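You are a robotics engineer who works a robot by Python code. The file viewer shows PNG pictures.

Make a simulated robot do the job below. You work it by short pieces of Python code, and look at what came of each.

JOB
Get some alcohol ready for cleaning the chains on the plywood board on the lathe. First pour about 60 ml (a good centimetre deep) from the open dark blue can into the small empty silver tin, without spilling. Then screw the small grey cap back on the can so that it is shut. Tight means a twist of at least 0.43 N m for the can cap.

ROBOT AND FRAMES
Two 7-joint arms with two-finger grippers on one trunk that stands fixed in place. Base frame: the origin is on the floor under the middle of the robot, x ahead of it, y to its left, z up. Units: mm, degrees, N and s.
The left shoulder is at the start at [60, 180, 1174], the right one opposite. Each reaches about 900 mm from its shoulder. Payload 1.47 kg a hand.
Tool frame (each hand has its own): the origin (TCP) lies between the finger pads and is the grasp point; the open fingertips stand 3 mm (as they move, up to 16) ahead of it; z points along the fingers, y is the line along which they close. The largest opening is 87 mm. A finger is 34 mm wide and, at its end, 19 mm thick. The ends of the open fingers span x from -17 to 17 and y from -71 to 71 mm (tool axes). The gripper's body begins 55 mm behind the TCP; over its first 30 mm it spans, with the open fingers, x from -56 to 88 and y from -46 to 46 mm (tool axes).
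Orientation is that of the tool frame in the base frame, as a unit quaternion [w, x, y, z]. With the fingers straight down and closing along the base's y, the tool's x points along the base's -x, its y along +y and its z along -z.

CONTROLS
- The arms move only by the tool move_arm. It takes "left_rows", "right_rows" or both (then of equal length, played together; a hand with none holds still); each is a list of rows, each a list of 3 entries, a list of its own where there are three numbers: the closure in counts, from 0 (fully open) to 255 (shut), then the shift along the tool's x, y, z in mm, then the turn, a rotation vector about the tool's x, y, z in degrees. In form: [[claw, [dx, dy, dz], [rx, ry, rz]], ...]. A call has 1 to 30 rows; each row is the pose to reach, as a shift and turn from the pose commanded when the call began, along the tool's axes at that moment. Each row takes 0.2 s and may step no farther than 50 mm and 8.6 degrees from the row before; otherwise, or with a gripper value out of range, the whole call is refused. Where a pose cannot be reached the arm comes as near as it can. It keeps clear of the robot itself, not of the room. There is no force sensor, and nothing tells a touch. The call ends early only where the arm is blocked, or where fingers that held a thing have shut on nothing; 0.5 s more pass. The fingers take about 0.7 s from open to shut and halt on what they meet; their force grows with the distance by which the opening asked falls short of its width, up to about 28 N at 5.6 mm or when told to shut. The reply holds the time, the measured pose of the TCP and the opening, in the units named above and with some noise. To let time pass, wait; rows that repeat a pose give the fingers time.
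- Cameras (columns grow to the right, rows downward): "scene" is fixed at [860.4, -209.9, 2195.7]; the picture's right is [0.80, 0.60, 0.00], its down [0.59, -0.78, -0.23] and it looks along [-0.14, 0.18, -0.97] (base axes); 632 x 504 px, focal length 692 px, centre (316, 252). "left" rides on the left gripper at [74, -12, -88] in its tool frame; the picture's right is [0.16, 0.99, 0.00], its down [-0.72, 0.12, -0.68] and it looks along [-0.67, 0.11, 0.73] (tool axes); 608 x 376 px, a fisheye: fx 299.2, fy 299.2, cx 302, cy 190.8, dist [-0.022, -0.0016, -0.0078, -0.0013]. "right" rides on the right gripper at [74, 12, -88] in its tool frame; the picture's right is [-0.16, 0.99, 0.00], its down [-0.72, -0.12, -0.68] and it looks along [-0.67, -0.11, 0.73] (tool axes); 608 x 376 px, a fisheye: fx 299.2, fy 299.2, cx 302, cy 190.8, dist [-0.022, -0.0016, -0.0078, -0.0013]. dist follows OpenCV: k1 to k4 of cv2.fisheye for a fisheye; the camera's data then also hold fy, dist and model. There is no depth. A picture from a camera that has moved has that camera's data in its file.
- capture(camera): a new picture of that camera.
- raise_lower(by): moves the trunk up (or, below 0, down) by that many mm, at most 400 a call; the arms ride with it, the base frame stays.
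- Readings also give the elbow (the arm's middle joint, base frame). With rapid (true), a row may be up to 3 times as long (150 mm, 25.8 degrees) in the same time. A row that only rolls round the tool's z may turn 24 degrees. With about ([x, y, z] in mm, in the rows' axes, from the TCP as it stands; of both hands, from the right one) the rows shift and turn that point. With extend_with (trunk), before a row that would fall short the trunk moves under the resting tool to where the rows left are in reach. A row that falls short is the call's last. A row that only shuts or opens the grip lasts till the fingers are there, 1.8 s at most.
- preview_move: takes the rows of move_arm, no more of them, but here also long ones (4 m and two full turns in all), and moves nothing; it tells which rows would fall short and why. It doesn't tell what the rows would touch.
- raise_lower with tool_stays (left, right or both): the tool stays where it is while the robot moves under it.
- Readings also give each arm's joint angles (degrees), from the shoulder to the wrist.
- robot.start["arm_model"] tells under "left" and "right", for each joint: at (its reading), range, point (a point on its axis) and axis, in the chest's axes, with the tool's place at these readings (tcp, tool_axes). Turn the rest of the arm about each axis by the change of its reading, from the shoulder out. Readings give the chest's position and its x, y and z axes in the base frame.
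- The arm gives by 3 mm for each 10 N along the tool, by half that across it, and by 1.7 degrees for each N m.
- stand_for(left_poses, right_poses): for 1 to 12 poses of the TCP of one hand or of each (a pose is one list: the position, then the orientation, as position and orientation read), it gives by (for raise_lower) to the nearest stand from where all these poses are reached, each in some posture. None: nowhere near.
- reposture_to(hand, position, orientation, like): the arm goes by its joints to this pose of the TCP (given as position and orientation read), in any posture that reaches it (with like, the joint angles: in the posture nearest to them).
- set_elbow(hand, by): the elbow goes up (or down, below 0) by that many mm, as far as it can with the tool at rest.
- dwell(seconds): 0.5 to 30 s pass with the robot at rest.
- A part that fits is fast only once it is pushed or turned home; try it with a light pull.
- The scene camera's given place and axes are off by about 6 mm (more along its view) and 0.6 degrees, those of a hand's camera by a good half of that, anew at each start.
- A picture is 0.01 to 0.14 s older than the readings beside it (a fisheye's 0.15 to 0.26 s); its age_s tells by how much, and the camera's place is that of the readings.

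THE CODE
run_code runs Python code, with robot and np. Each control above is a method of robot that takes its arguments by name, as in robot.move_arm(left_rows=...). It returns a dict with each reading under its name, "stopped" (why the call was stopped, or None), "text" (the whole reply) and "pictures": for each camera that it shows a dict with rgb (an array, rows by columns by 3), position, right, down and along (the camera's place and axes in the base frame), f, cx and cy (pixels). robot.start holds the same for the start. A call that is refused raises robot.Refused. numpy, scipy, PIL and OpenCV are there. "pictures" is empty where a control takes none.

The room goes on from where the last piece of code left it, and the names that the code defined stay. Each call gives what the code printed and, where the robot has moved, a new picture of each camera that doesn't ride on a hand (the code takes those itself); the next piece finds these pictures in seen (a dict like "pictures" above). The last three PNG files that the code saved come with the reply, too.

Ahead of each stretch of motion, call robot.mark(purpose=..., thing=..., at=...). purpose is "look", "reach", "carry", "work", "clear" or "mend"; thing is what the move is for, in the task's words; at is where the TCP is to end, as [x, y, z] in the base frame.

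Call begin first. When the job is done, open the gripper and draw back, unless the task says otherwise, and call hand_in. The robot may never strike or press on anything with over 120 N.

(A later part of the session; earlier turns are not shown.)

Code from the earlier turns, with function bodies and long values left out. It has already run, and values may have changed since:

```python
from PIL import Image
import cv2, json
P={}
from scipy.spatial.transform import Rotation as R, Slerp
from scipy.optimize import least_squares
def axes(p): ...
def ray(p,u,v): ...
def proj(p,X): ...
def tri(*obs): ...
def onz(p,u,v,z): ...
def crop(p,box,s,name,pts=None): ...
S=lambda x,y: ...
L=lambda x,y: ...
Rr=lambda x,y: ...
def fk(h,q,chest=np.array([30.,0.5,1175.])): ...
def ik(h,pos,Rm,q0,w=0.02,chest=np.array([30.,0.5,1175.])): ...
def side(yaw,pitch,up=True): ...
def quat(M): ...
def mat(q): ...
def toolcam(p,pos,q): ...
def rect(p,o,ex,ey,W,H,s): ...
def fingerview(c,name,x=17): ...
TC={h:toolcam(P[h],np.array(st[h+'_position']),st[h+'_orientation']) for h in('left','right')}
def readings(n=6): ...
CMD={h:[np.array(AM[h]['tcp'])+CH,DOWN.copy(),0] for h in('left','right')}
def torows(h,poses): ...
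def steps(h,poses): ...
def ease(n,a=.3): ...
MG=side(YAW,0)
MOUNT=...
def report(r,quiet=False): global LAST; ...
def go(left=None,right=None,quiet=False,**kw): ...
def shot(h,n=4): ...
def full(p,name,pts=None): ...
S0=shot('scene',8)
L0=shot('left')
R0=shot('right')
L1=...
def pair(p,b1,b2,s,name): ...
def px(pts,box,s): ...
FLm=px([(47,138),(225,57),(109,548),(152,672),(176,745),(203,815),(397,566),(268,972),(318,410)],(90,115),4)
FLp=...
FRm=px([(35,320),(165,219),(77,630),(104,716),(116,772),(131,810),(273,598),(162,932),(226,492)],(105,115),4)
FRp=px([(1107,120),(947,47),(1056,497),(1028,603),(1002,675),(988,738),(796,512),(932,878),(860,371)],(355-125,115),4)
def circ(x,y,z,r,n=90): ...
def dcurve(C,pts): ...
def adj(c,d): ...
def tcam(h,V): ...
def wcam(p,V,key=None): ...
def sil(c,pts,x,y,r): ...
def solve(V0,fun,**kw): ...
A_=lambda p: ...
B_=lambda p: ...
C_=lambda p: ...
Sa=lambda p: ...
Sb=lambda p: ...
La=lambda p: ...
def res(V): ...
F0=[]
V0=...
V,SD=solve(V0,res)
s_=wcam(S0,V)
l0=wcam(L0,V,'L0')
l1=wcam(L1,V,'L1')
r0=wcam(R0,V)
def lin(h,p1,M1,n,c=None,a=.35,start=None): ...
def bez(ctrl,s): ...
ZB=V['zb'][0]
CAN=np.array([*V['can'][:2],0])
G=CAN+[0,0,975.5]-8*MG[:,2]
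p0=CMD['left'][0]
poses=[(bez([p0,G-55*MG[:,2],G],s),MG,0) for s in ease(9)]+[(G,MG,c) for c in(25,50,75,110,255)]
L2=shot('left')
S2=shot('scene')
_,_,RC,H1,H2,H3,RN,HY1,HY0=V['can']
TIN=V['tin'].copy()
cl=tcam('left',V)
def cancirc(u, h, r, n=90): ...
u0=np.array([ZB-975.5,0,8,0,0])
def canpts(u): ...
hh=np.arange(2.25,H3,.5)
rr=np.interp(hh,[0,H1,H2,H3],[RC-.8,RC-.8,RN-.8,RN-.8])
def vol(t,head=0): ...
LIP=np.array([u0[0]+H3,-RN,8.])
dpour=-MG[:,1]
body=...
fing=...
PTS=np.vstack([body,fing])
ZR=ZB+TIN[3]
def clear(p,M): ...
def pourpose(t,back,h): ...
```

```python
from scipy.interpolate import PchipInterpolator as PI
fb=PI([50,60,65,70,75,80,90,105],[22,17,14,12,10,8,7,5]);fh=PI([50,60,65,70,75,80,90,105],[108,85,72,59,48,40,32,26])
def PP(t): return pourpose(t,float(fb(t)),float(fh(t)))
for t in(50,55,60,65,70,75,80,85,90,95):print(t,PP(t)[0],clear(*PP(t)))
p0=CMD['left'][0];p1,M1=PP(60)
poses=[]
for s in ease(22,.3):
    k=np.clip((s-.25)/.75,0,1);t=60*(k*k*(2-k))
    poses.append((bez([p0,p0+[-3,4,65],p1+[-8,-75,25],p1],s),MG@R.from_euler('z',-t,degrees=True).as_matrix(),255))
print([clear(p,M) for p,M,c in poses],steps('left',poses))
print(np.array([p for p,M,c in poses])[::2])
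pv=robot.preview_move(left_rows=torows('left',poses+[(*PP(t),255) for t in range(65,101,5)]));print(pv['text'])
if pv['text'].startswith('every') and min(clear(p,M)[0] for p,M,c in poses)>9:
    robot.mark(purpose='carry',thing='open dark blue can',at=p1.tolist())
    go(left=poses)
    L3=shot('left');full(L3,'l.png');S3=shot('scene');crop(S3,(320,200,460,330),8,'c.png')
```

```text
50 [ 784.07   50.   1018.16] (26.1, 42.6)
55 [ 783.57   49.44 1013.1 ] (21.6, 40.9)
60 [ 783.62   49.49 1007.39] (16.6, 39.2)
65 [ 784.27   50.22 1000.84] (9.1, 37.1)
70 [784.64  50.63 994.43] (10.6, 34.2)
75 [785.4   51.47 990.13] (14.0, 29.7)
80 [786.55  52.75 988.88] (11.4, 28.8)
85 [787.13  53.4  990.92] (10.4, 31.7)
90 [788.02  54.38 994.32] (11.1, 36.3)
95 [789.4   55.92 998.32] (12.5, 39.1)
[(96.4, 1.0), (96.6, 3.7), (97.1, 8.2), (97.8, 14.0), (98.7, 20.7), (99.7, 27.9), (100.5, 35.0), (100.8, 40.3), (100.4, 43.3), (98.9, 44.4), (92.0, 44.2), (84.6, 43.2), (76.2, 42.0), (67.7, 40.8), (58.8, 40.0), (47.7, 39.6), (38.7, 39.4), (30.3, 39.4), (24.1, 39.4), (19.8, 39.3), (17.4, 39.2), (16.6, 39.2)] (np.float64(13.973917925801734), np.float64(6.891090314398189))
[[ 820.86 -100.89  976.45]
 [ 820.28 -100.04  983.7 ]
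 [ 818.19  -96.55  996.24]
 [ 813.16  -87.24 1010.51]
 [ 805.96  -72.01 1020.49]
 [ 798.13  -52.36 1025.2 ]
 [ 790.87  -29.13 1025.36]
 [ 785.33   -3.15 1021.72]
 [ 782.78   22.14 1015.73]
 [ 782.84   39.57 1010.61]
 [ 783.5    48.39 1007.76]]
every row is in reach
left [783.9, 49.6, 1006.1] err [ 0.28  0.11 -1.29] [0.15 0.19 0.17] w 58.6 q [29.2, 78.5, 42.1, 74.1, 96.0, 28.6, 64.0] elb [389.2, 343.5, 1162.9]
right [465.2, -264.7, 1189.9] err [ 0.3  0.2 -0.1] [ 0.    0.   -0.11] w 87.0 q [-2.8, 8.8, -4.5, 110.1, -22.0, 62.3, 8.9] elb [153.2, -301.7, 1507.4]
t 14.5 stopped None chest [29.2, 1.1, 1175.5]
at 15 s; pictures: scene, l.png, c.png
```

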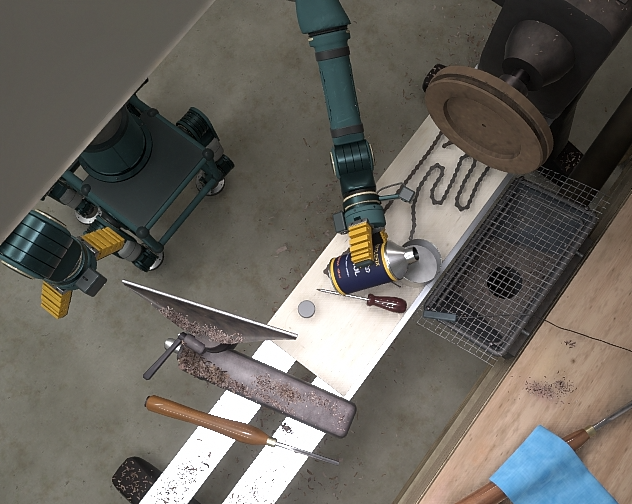

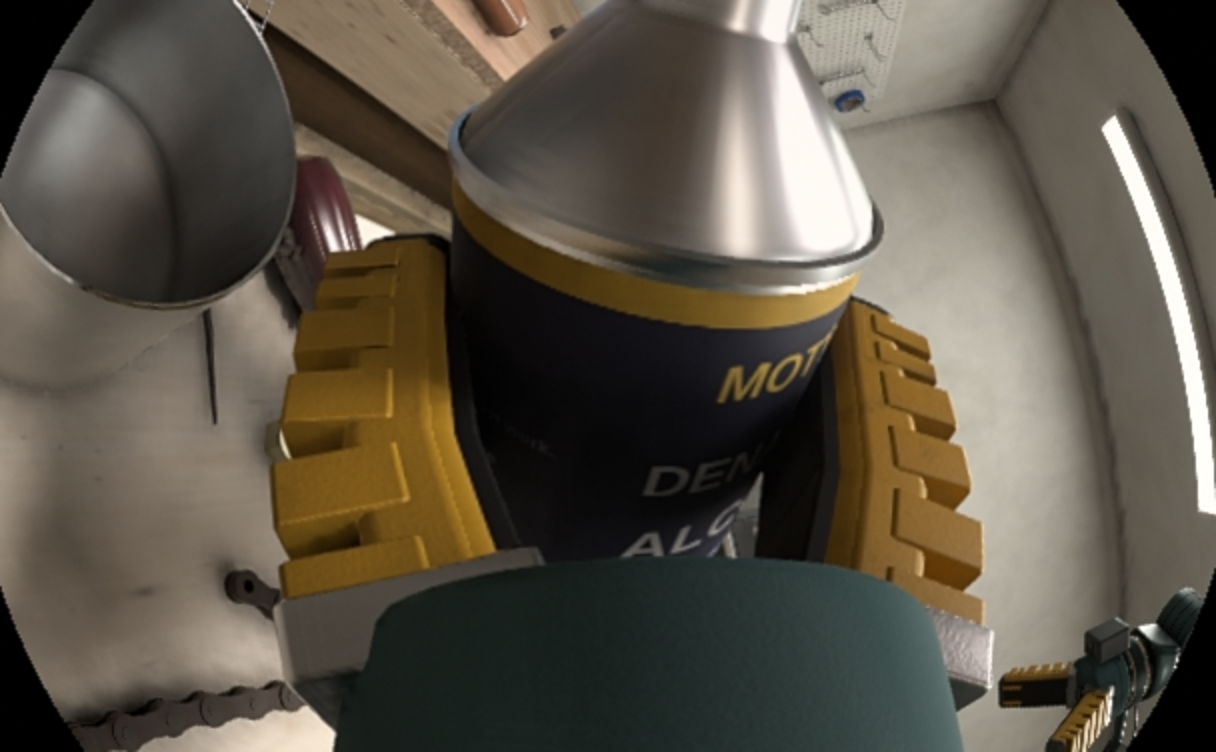

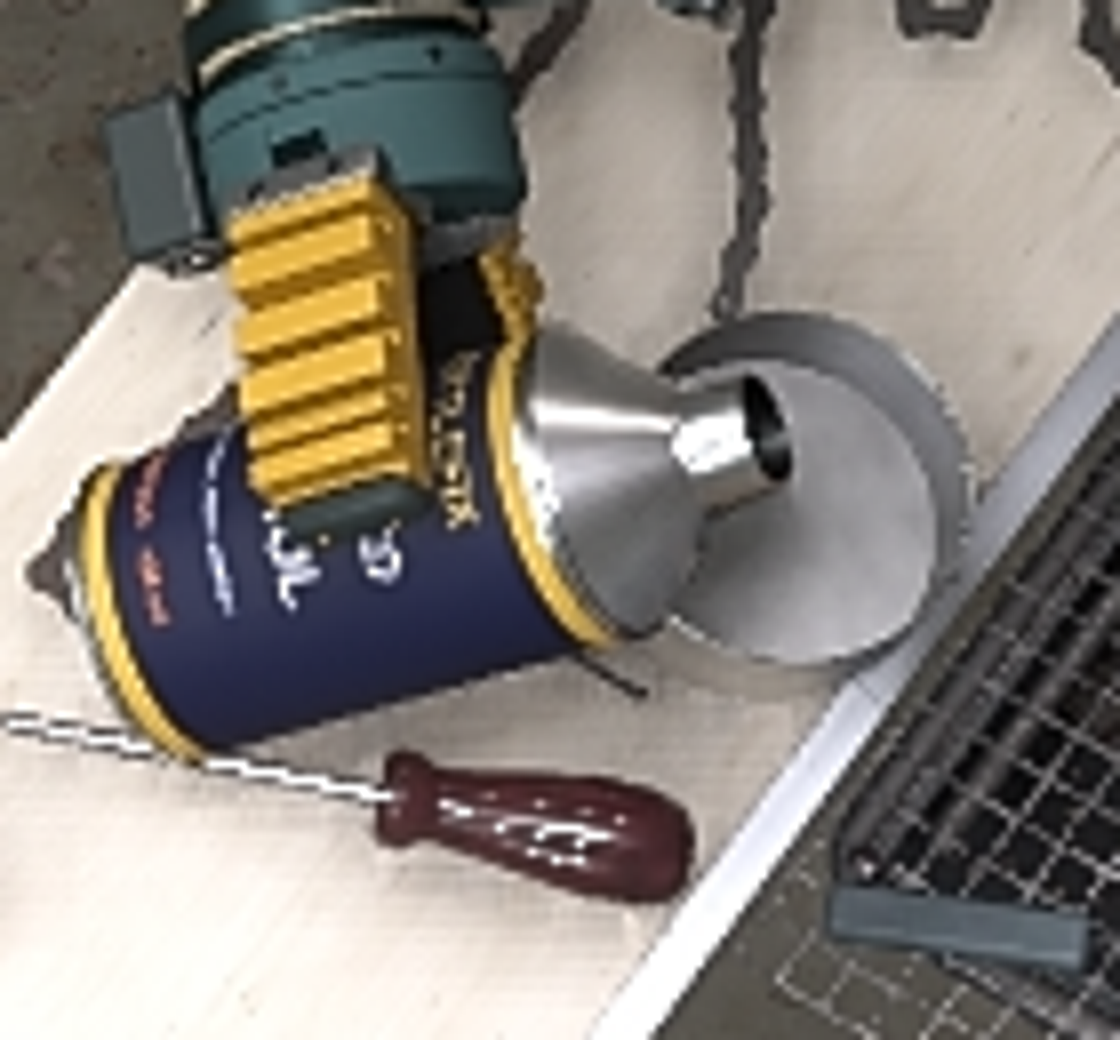

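```python
def unwrap(p,a0=-170,a1=-10,key=None):
    c=wcam(p,V,key);an,h=np.meshgrid(np.radians(np.arange(a0,a1,.3)),np.arange(55,-10,-.125))
    X=np.c_[TIN[0]+(TIN[2]-.5)*np.cos(an.ravel()),TIN[1]+(TIN[2]-.5)*np.sin(an.ravel()),ZB+h.ravel()]
    m=proj(c,X).reshape(*an.shape,2).astype(np.float32);a=cv2.remap(p['rgb'],m[...,0],m[...,1],cv2.INTER_CUBIC)
    a=np.clip((a.astype(float)-20)*2,0,255).astype(np.uint8)
    for z in range(0,55,5): cv2.line(a,(0,(55-z)*8),(25,(55-z)*8),(255,255,0));cv2.putText(a,str(z),(28,(55-z)*8+4),0,.4,(255,255,0))
    return a
TILT=60;PREV=L3
def tilt(t,n,hold=0):
    global TILT
    go(left=[(*PP(TILT+(t-TILT)*s),255) for s in ease(n)]);TILT=t
    if hold: report(robot.dwell(seconds=hold),True)
def look():
    global PREV
    l=shot('left');s=shot('scene');crop(l,(0,0,330,220),4,'l.png');crop(s,(380,220,460,300),10,'c.png')
    Image.fromarray(np.hstack([unwrap(PREV),unwrap(l)])).save('u.png');PREV=l;return l,s
robot.mark(purpose='work',thing='pour alcohol from the can into the silver tin',at=PP(82)[0].tolist())
tilt(69,6);L4,S4=look()
```

```text
left [785.2, 50.4, 995.8] err [ 0.65 -0.12  0.23] [ 0.   -0.14 -0.05] w 58.6 q [29.2, 80.2, 41.8, 72.4, 94.1, 29.4, 74.0] elb [387.6, 337.9, 1154.0]
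right [465.2, -264.6, 1189.9] err [ 0.3  0.3 -0.1] [ 0.    0.   -0.11] w 87.0 q [-2.8, 8.8, -4.5, 110.1, -22.0, 62.3, 8.9] elb [153.2, -301.7, 1507.4]
t 16.1 stopped None chest [29.1, 1.1, 1175.5]
at 16 s; pictures: scene, l.png, c.png, u.png
```

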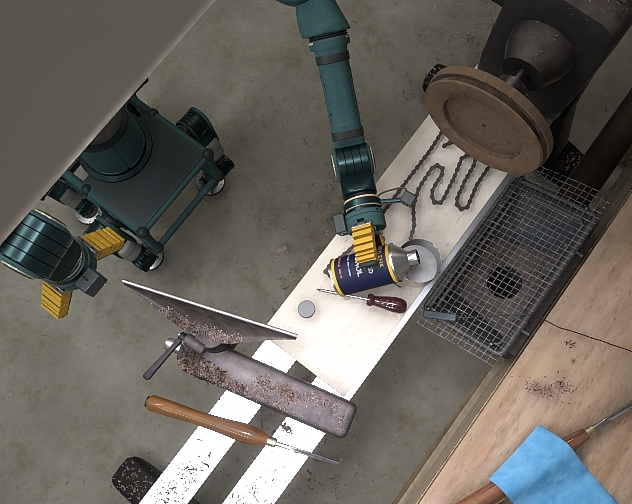

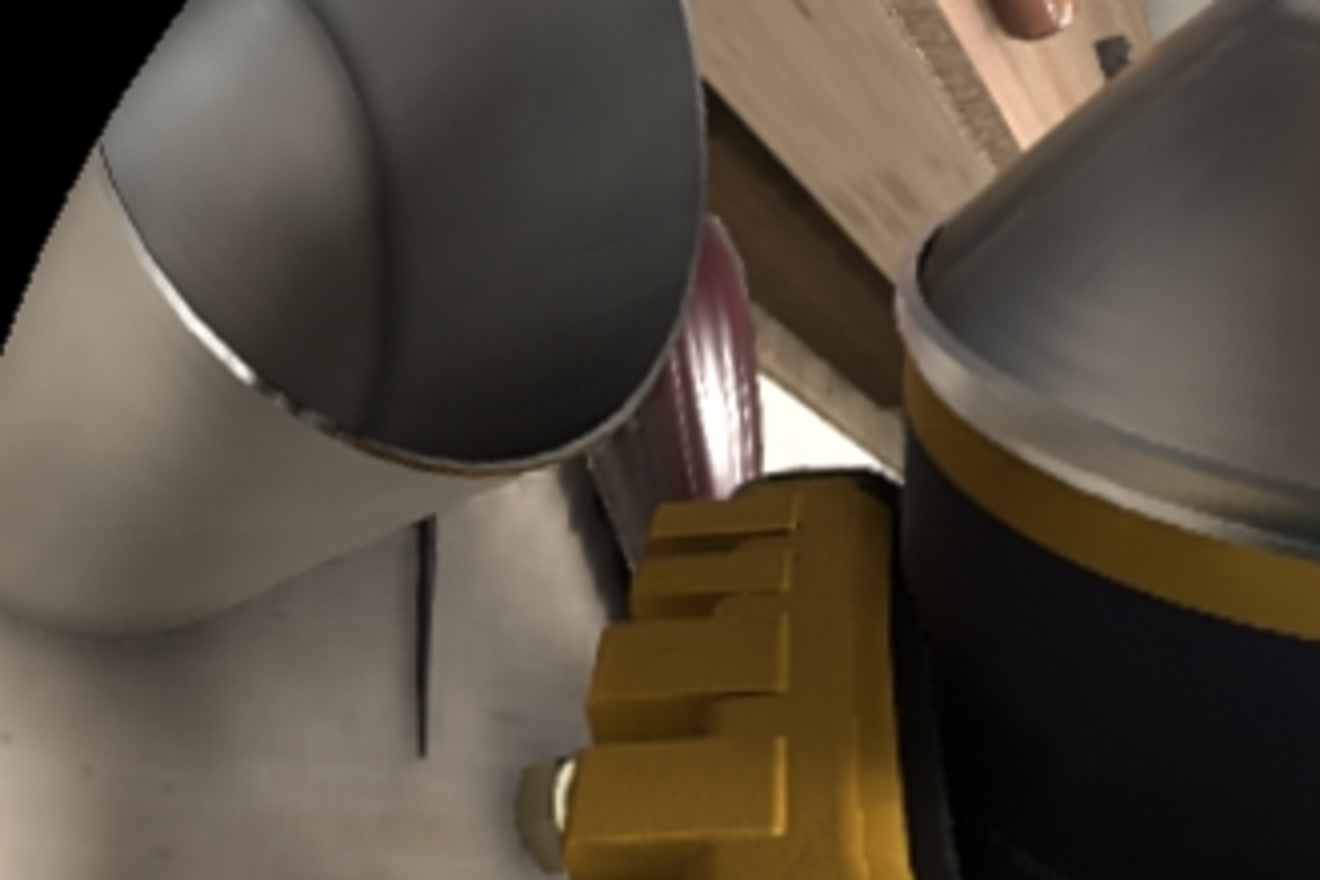

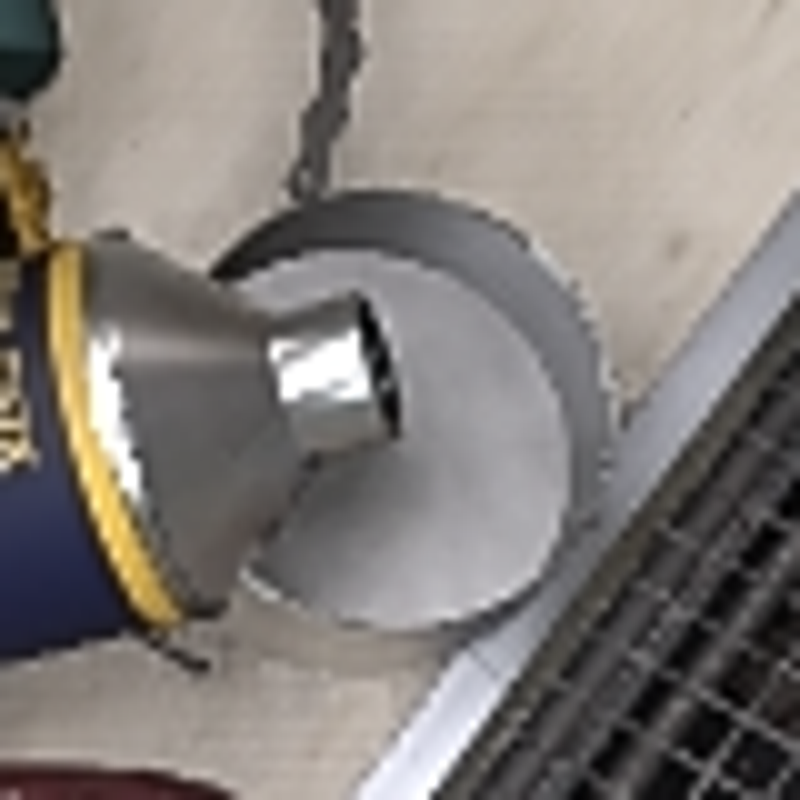

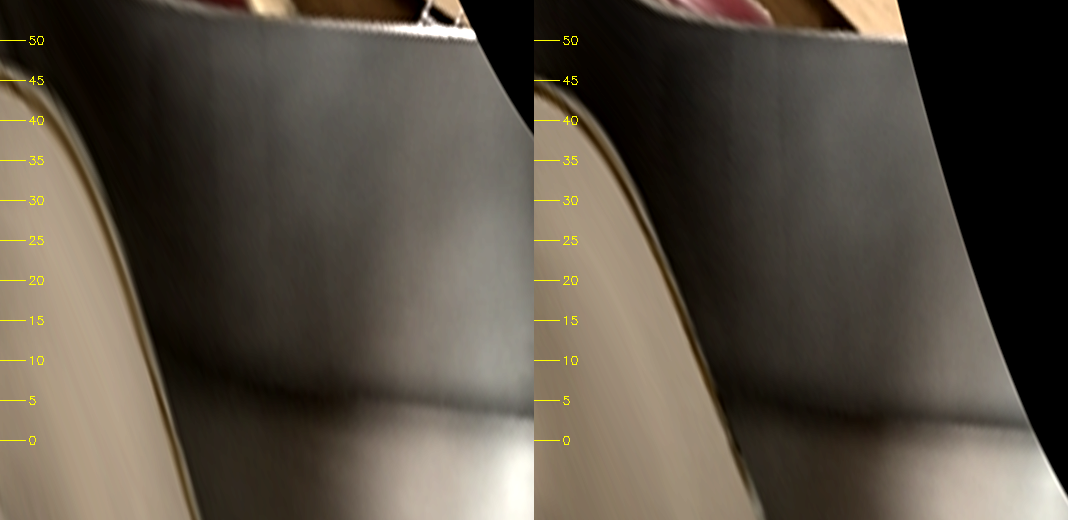

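```python
tilt(73.5,5);L5,S5=look()
```

```text
left [784.4, 50.6, 992.0] err [-0.73 -0.57  0.9 ] [ 0.42 -0.23 -0.06] w 58.6 q [29.3, 80.5, 41.7, 72.1, 93.6, 29.5, 78.4] elb [390.3, 338.2, 1150.1]
right [465.3, -264.6, 1189.9] err [ 0.4  0.3 -0.1] [ 0.    0.   -0.11] w 87.0 q [-2.8, 8.8, -4.5, 110.1, -22.0, 62.3, 8.9] elb [153.2, -301.7, 1507.4]
t 17.1 stopped None chest [29.2, 1.1, 1175.5]
at 17 s; pictures: scene, l.png, c.png, u.png
```

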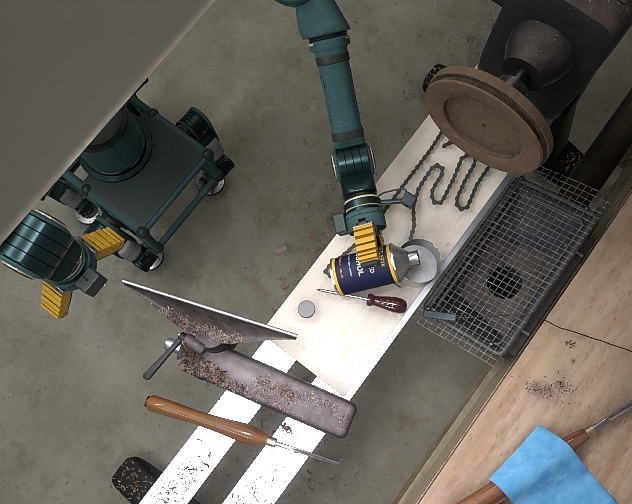

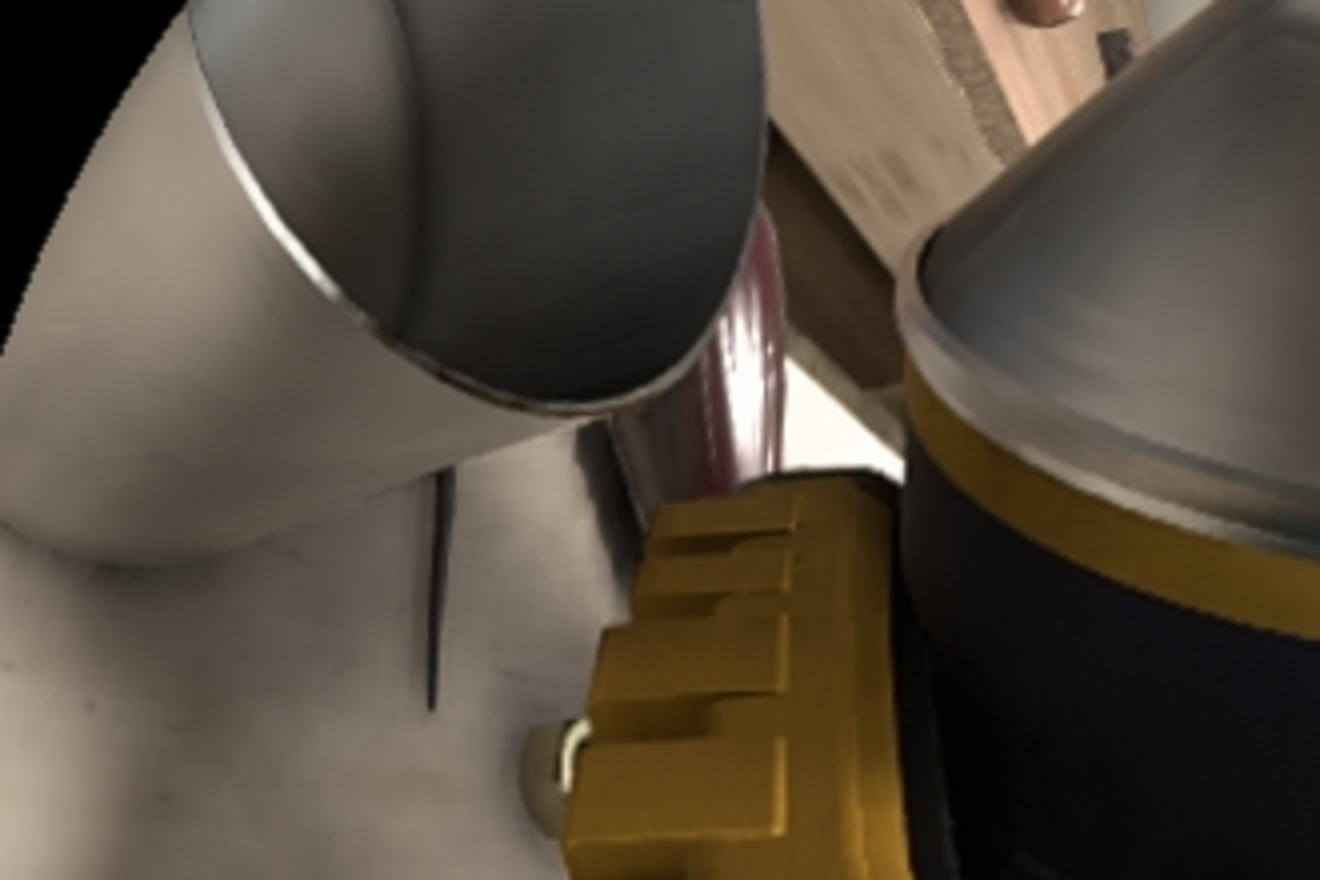

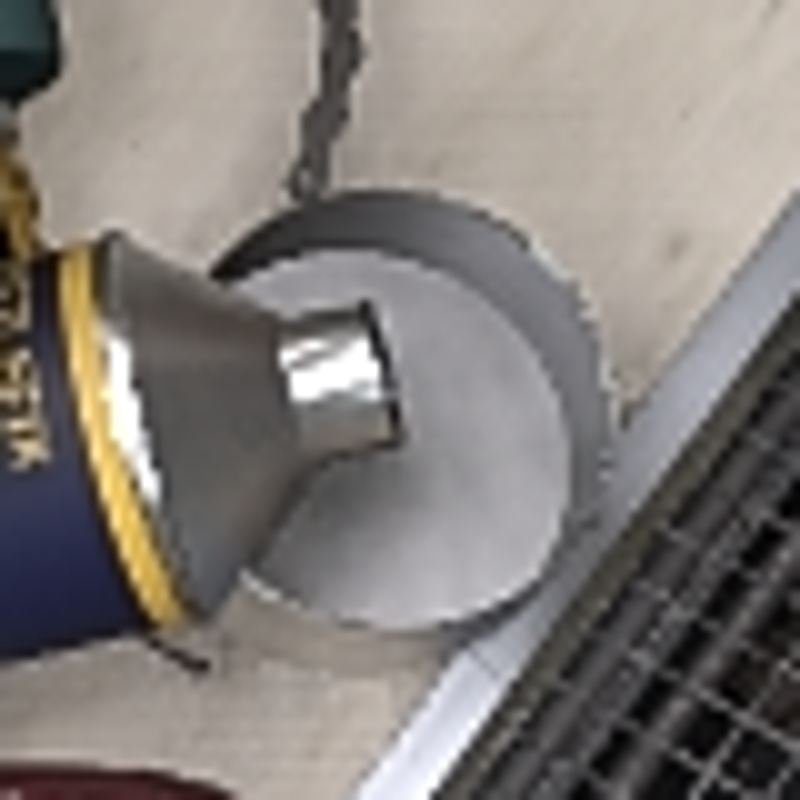

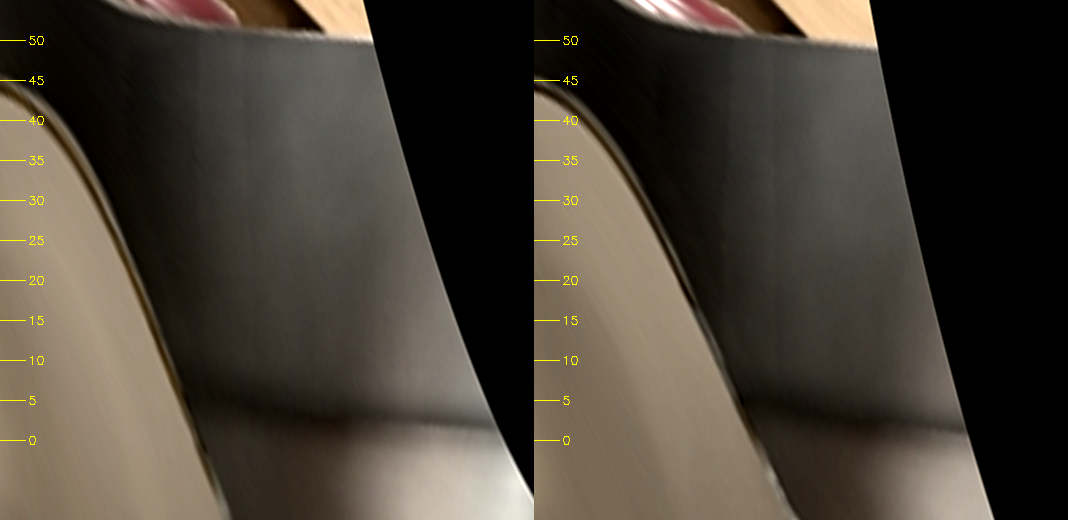

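```python
def vis(p,M,h):
    c=wcam({**L5,'cmd':{'left':[p,M,0]}},V);an=np.arange(-180,30.);X=np.c_[TIN[0]+41*np.cos(np.radians(an)),TIN[1]+41*np.sin(np.radians(an)),np.full(len(an),ZB+h)]
    q=proj(c,X);k=(ZR-X[:,2])/(c['position'][2]-X[:,2]);Y=X+k[:,None]*(c['position']-X)
    ok=(q[:,1]>1)&(np.hypot(q[:,0]-302,q[:,1]-191)<312)&(np.hypot(Y[:,0]-TIN[0],Y[:,1]-TIN[1])<41)
    return int(ok.sum())
for t in(73.5,78,82,86,90,94):
    print(t,[(b,h,vis(*pourpose(t,b,h),2),vis(*pourpose(t,b,h),13),clear(*pourpose(t,b,h))[0]) for b,h in[(8,36),(8,48),(4,48),(4,58),(0,58),(14,48)]])
```

```text
73.5 [(8, 36, 21, 39, 3.1), (8, 48, 55, 62, 10.4), (4, 48, 64, 71, 6.4), (4, 58, 82, 84, 6.4), (0, 58, 92, 93, 2.4), (14, 48, 42, 49, 16.0)]
78 [(8, 36, 13, 31, 6.1), (8, 48, 45, 53, 15.0), (4, 48, 54, 62, 11.0), (4, 58, 70, 74, 11.1), (0, 58, 78, 82, 7.1), (14, 48, 32, 40, 19.3)]
82 [(8, 36, 6, 24, 8.9), (8, 48, 37, 45, 18.8), (4, 48, 45, 54, 14.8), (4, 58, 59, 65, 15.6), (0, 58, 68, 73, 11.8), (14, 48, 22, 32, 22.3)]
86 [(8, 36, 0, 18, 12.0), (8, 48, 28, 37, 22.4), (4, 48, 36, 46, 18.4), (4, 58, 49, 56, 20.3), (0, 58, 58, 64, 16.8), (14, 48, 14, 23, 25.4)]
90 [(8, 36, 0, 11, 15.1), (8, 48, 18, 28, 25.8), (4, 48, 28, 38, 21.9), (4, 58, 41, 47, 25.1), (0, 58, 48, 55, 21.7), (14, 48, 4, 14, 28.6)]
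94 [(8, 36, 0, 3, 18.3), (8, 48, 9, 19, 29.5), (4, 48, 18, 29, 25.7), (4, 58, 30, 38, 29.9), (0, 58, 39, 46, 26.7), (14, 48, 0, 3, 31.7)]
at 17 s; pictures: none, as the robot has not moved
```

```python
fb=PI([50,60,65,70,73.5,77,82,90,105],[22,17,14,12,10.6,8,6,4,4]);fh=PI([50,60,65,70,73.5,77,90,105],[108,85,72,59,51.1,48,48,48])
tilt(77,4);L6,S6=look()
```

```text
left [788.3, 52.5, 991.8] err [ 1.69 -0.32 -1.02] [-0.12  0.06 -0.05] w 58.6 q [29.1, 80.6, 41.6, 71.4, 92.8, 29.6, 83.5] elb [388.4, 335.7, 1150.4]
right [465.3, -264.6, 1189.9] err [ 0.4  0.3 -0.1] [ 0.    0.   -0.11] w 87.0 q [-2.8, 8.8, -4.5, 110.1, -22.0, 62.3, 8.9] elb [153.2, -301.7, 1507.4]
t 18.4 stopped None chest [29.2, 1.1, 1175.5]
at 19 s; pictures: scene, l.png, c.png, u.png
```

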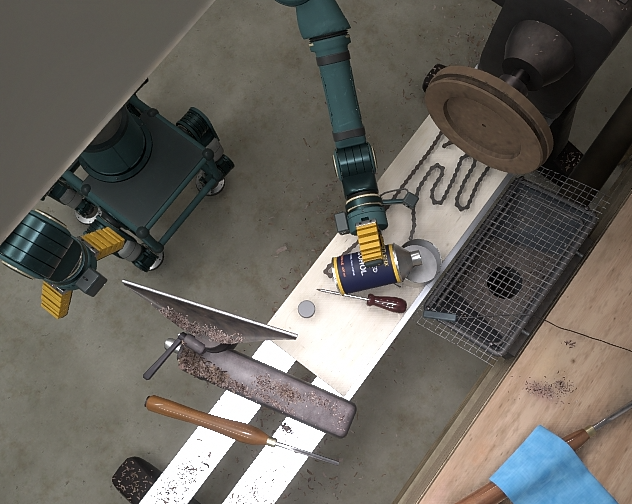

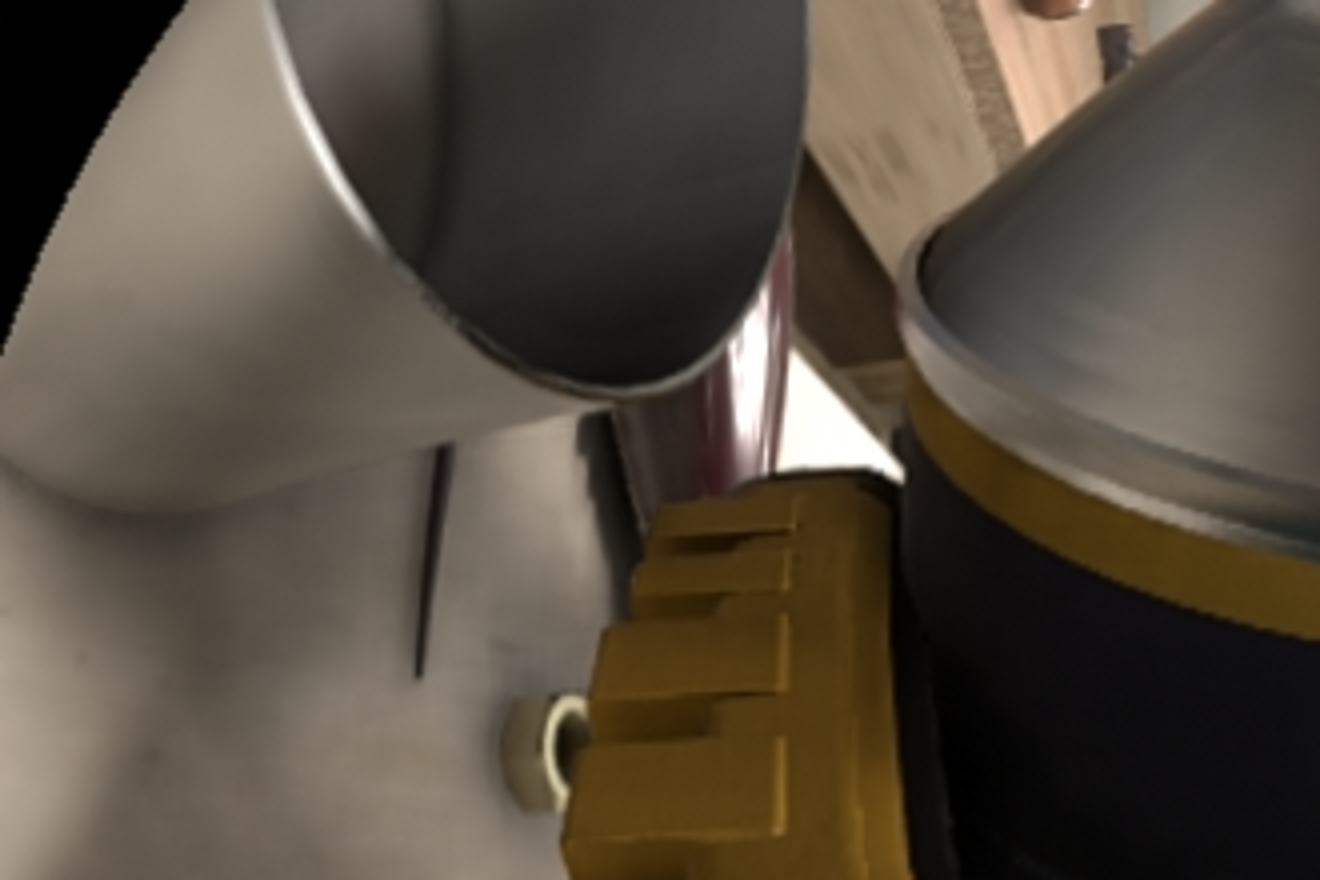

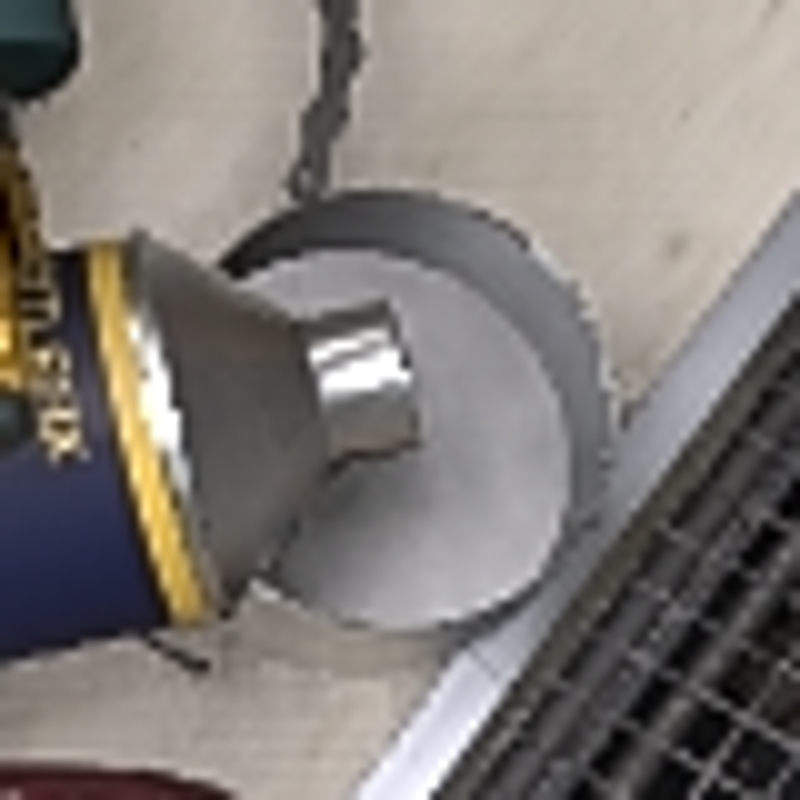

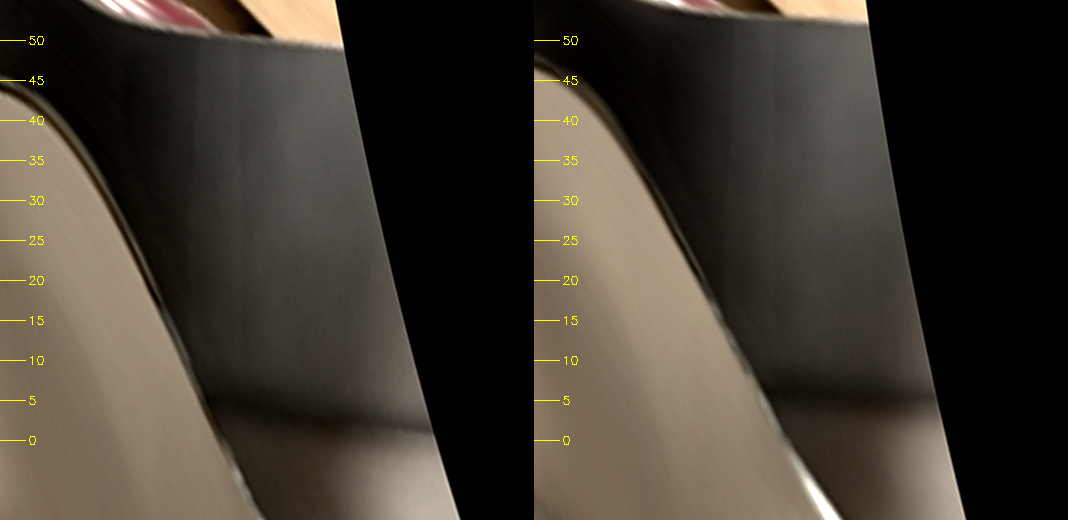

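```python
def wcam(p,V,key=None):
    h=p['hand']
    if h=='scene': return adj(p,V['scene'])
    c=tcam(h,V);pos,M=p['meas'][h];o=dict(p);o['position']=pos+M@c['position']
    for k in('right','down','along'): o[k]=M@c[k]
    return adj(o,V[key]) if key in V else o
tilt(80,4);L7,S7=look()
```

```text
left [787.3, 53.0, 995.1] err [-0.13 -0.73 -1.78] [-0.24  0.13 -0.11] w 58.6 q [29.3, 80.1, 41.8, 71.8, 92.9, 29.4, 86.6] elb [387.8, 337.7, 1152.5]
right [465.2, -264.6, 1189.9] err [ 0.3  0.3 -0.1] [ 0.    0.   -0.11] w 87.0 q [-2.8, 8.8, -4.5, 110.1, -22.0, 62.3, 8.9] elb [153.2, -301.7, 1507.4]
t 20.5 stopped None chest [29.2, 1.1, 1175.5]
at 21 s; pictures: scene, l.png, c.png, u.png
```

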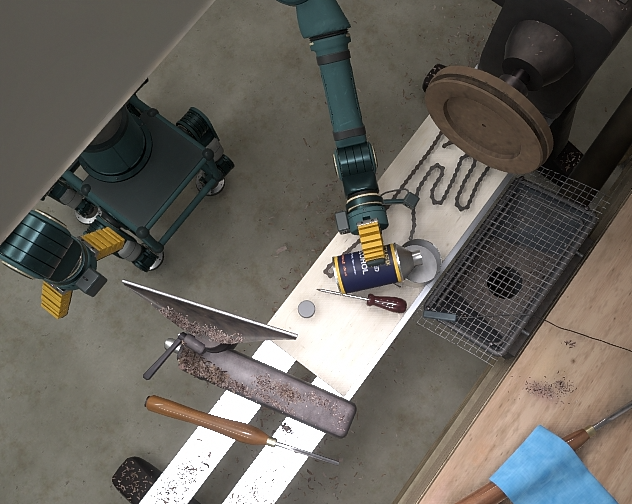

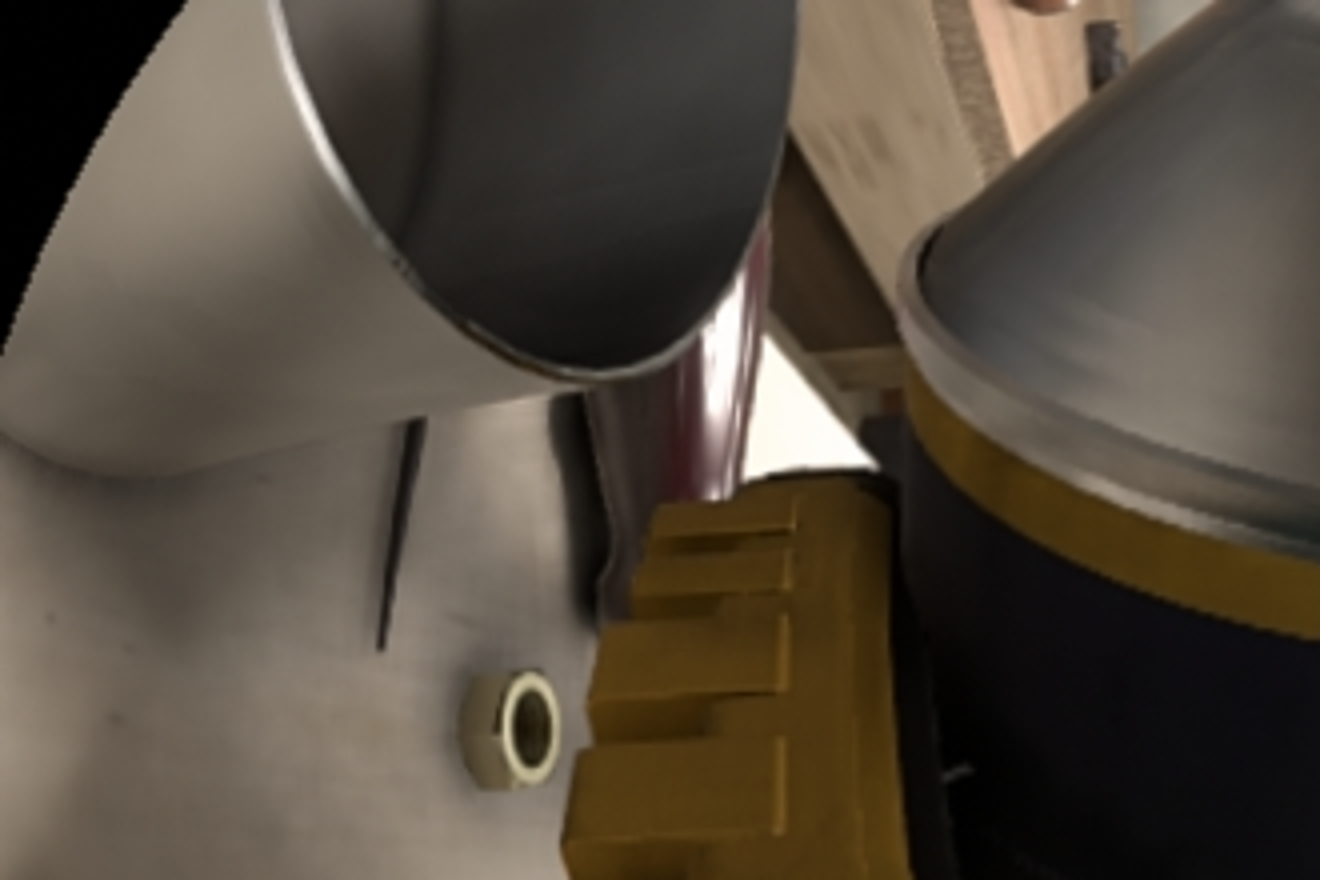

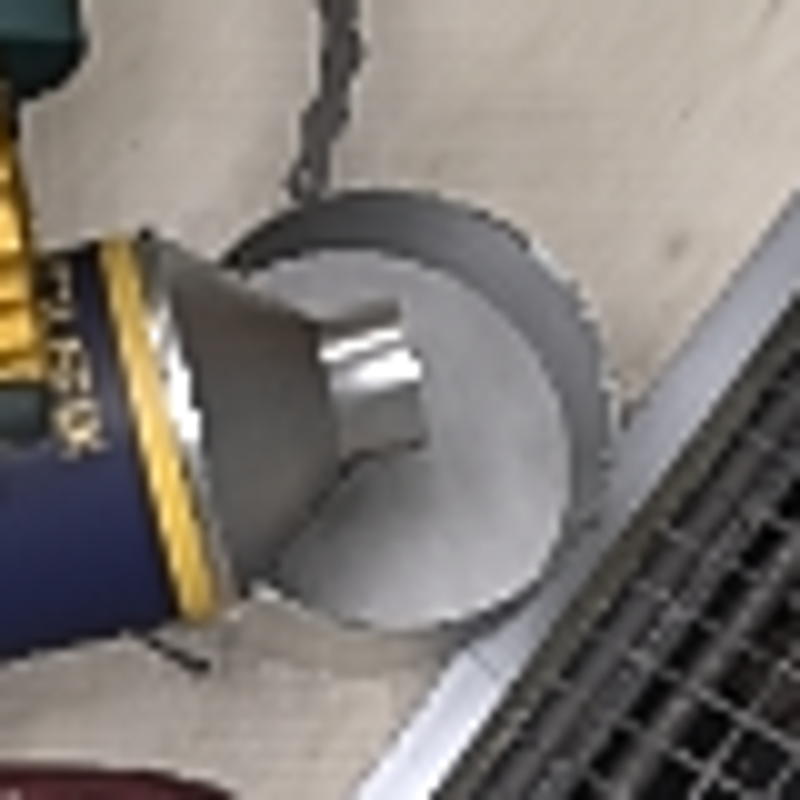

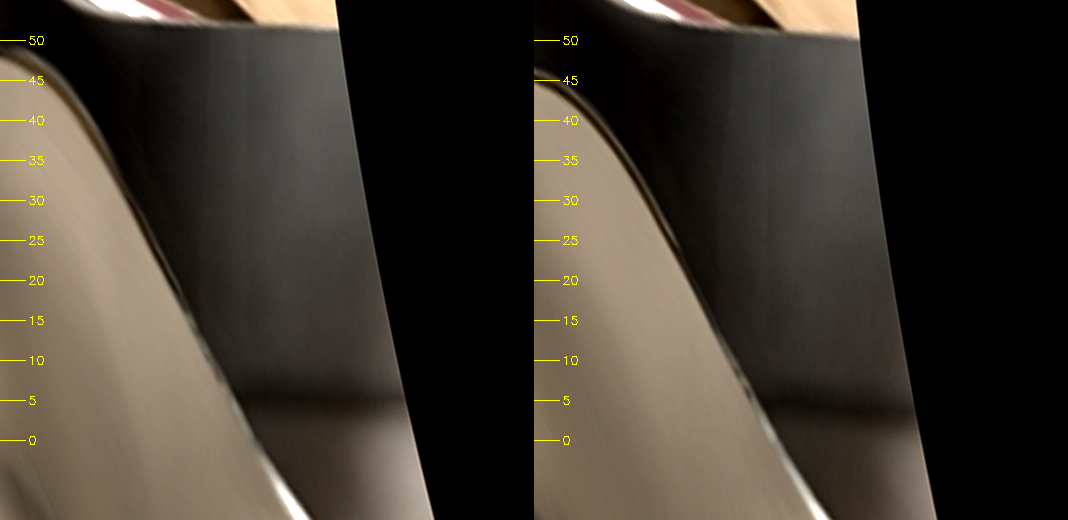

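```python
def floorcol(s):
    a=s['rgb'].astype(float);return a[256:274,427:434].mean((0,1))/a[222:232,425:445].mean((0,1))*100
for s in(S0,S3,S4,S5,S6,S7):print(floorcol(s))
def strip(ss,name):
    Image.fromarray(np.hstack([np.array(Image.fromarray(np.clip((s['rgb'][232:292,390:448].astype(float)/s['rgb'][222:232,425:445].mean((0,1))*200-80)*2.2,0,255).astype(np.uint8)).resize((464,480),Image.BICUBIC)) for s in ss])).save(name)
strip([S5,S6,S7],'c.png')
```

```text
[83.36 86.79 94.35]
[85.16 89.1  97.34]
[86.87 90.96 99.34]
[87.52 91.54 99.89]
[85.59 89.54 97.74]
[84.6  88.66 96.9 ]
at 21 s; pictures: c.png
```

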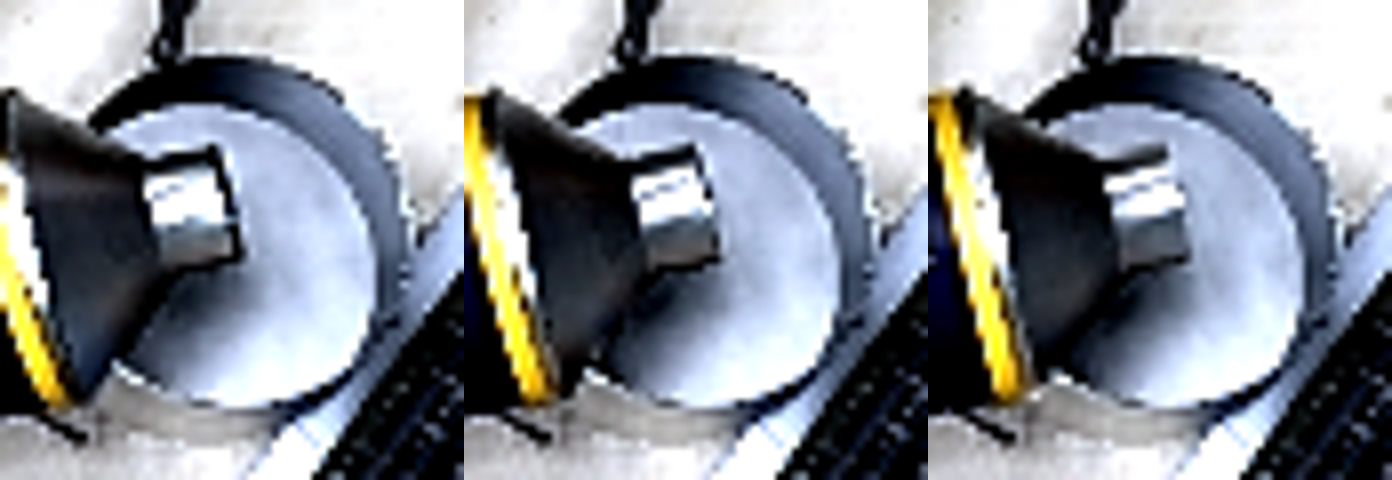

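```python
tilt(83,4);L8,S8=look();print(floorcol(S8))
```

```text
left [788.6, 55.4, 1000.0] err [ 0.42  0.84 -0.93] [ 0.15  0.05 -0.06] w 58.6 q [29.4, 79.6, 42.2, 72.3, 93.2, 28.9, 89.3] elb [390.0, 338.4, 1158.5]
right [465.2, -264.7, 1189.9] err [ 0.3  0.2 -0.1] [ 0.    0.   -0.11] w 87.0 q [-2.8, 8.8, -4.5, 110.1, -22.0, 62.3, 8.9] elb [153.2, -301.7, 1507.4]
t 22.0 stopped None chest [29.2, 1.1, 1175.5]
[83.85 87.95 96.09]
at 23 s; pictures: scene, l.png, c.png, u.png
```

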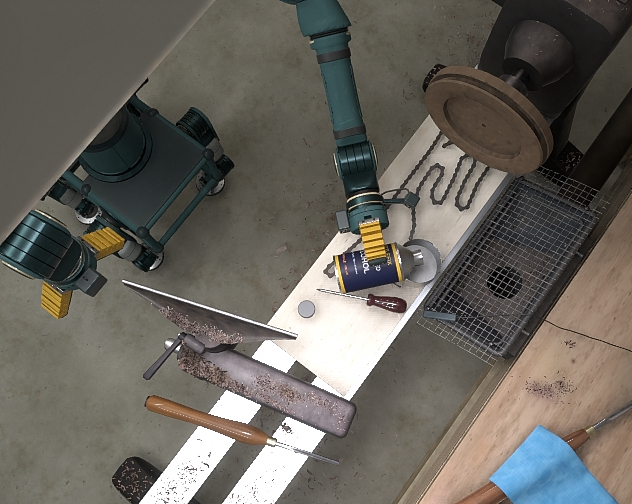

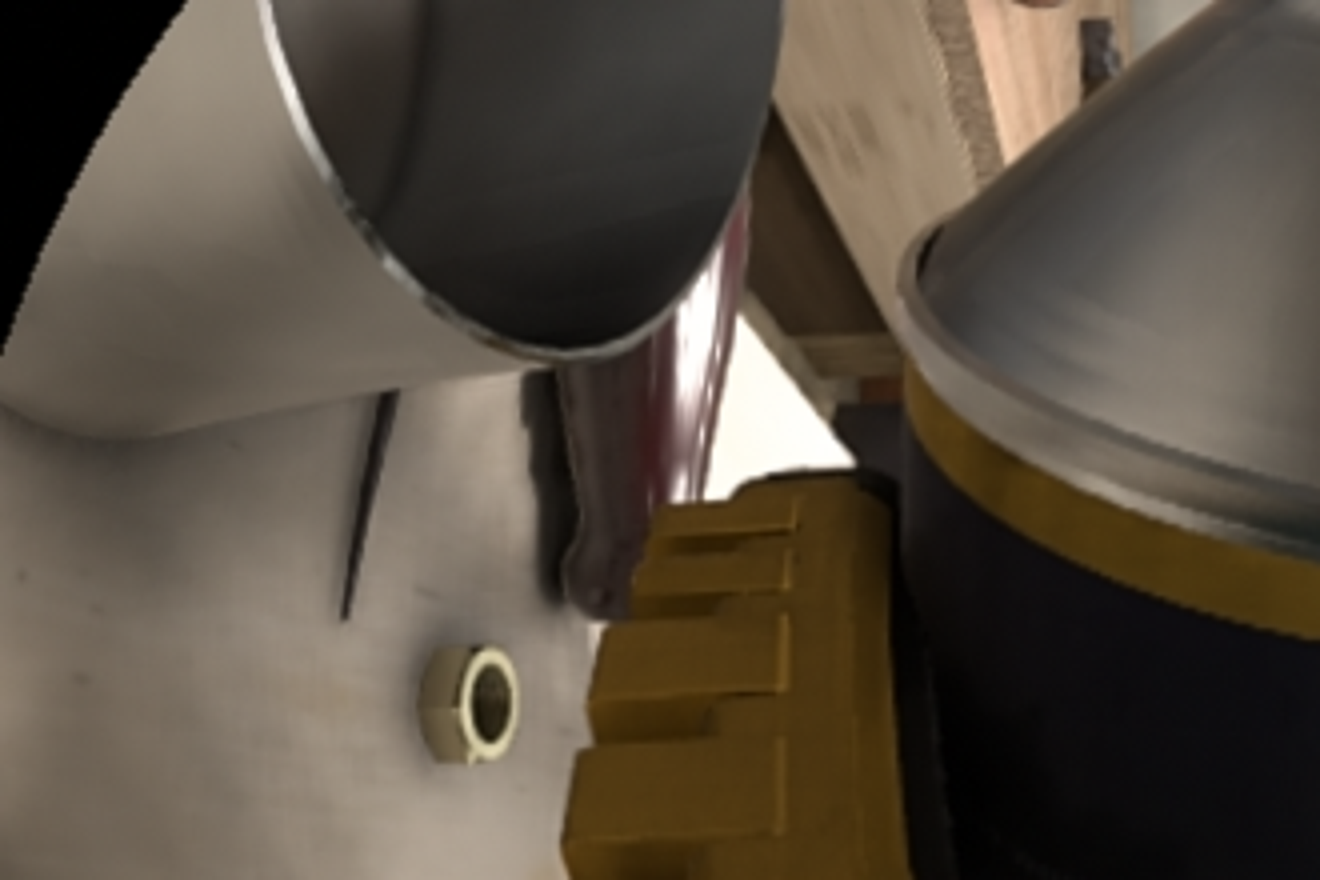

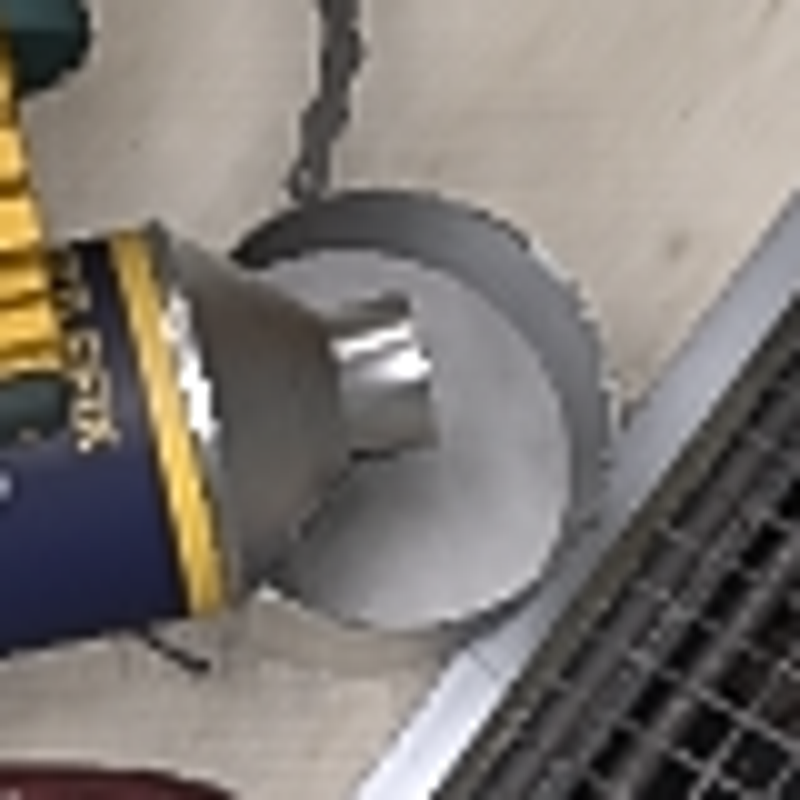

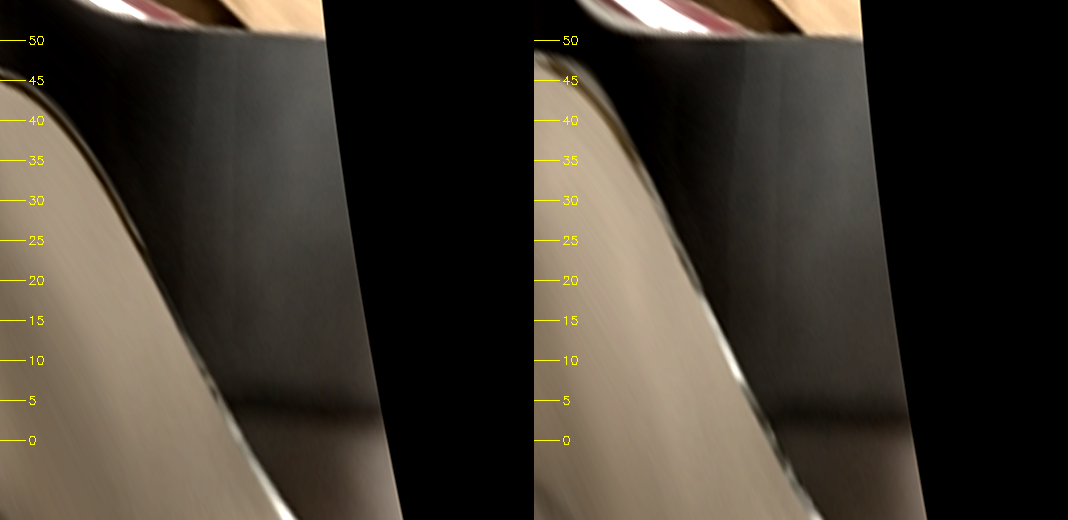

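```python
tilt(86,4);L9,S9=look();print(floorcol(S9))
```

```text
left [789.3, 57.3, 1004.1] err [ 0.24  1.77 -0.87] [-0.23 -0.1   0.01] w 58.6 q [29.4, 79.3, 42.3, 72.1, 92.7, 29.0, 93.2] elb [388.6, 338.9, 1158.5]
right [465.3, -264.6, 1189.9] err [ 0.4  0.3 -0.1] [ 0.    0.   -0.11] w 87.0 q [-2.8, 8.8, -4.5, 110.1, -22.0, 62.3, 8.9] elb [153.2, -301.7, 1507.4]
t 24.0 stopped None chest [29.2, 1.1, 1175.5]
[81.2  85.42 93.16]
at 26 s; pictures: scene, l.png, c.png, u.png
```

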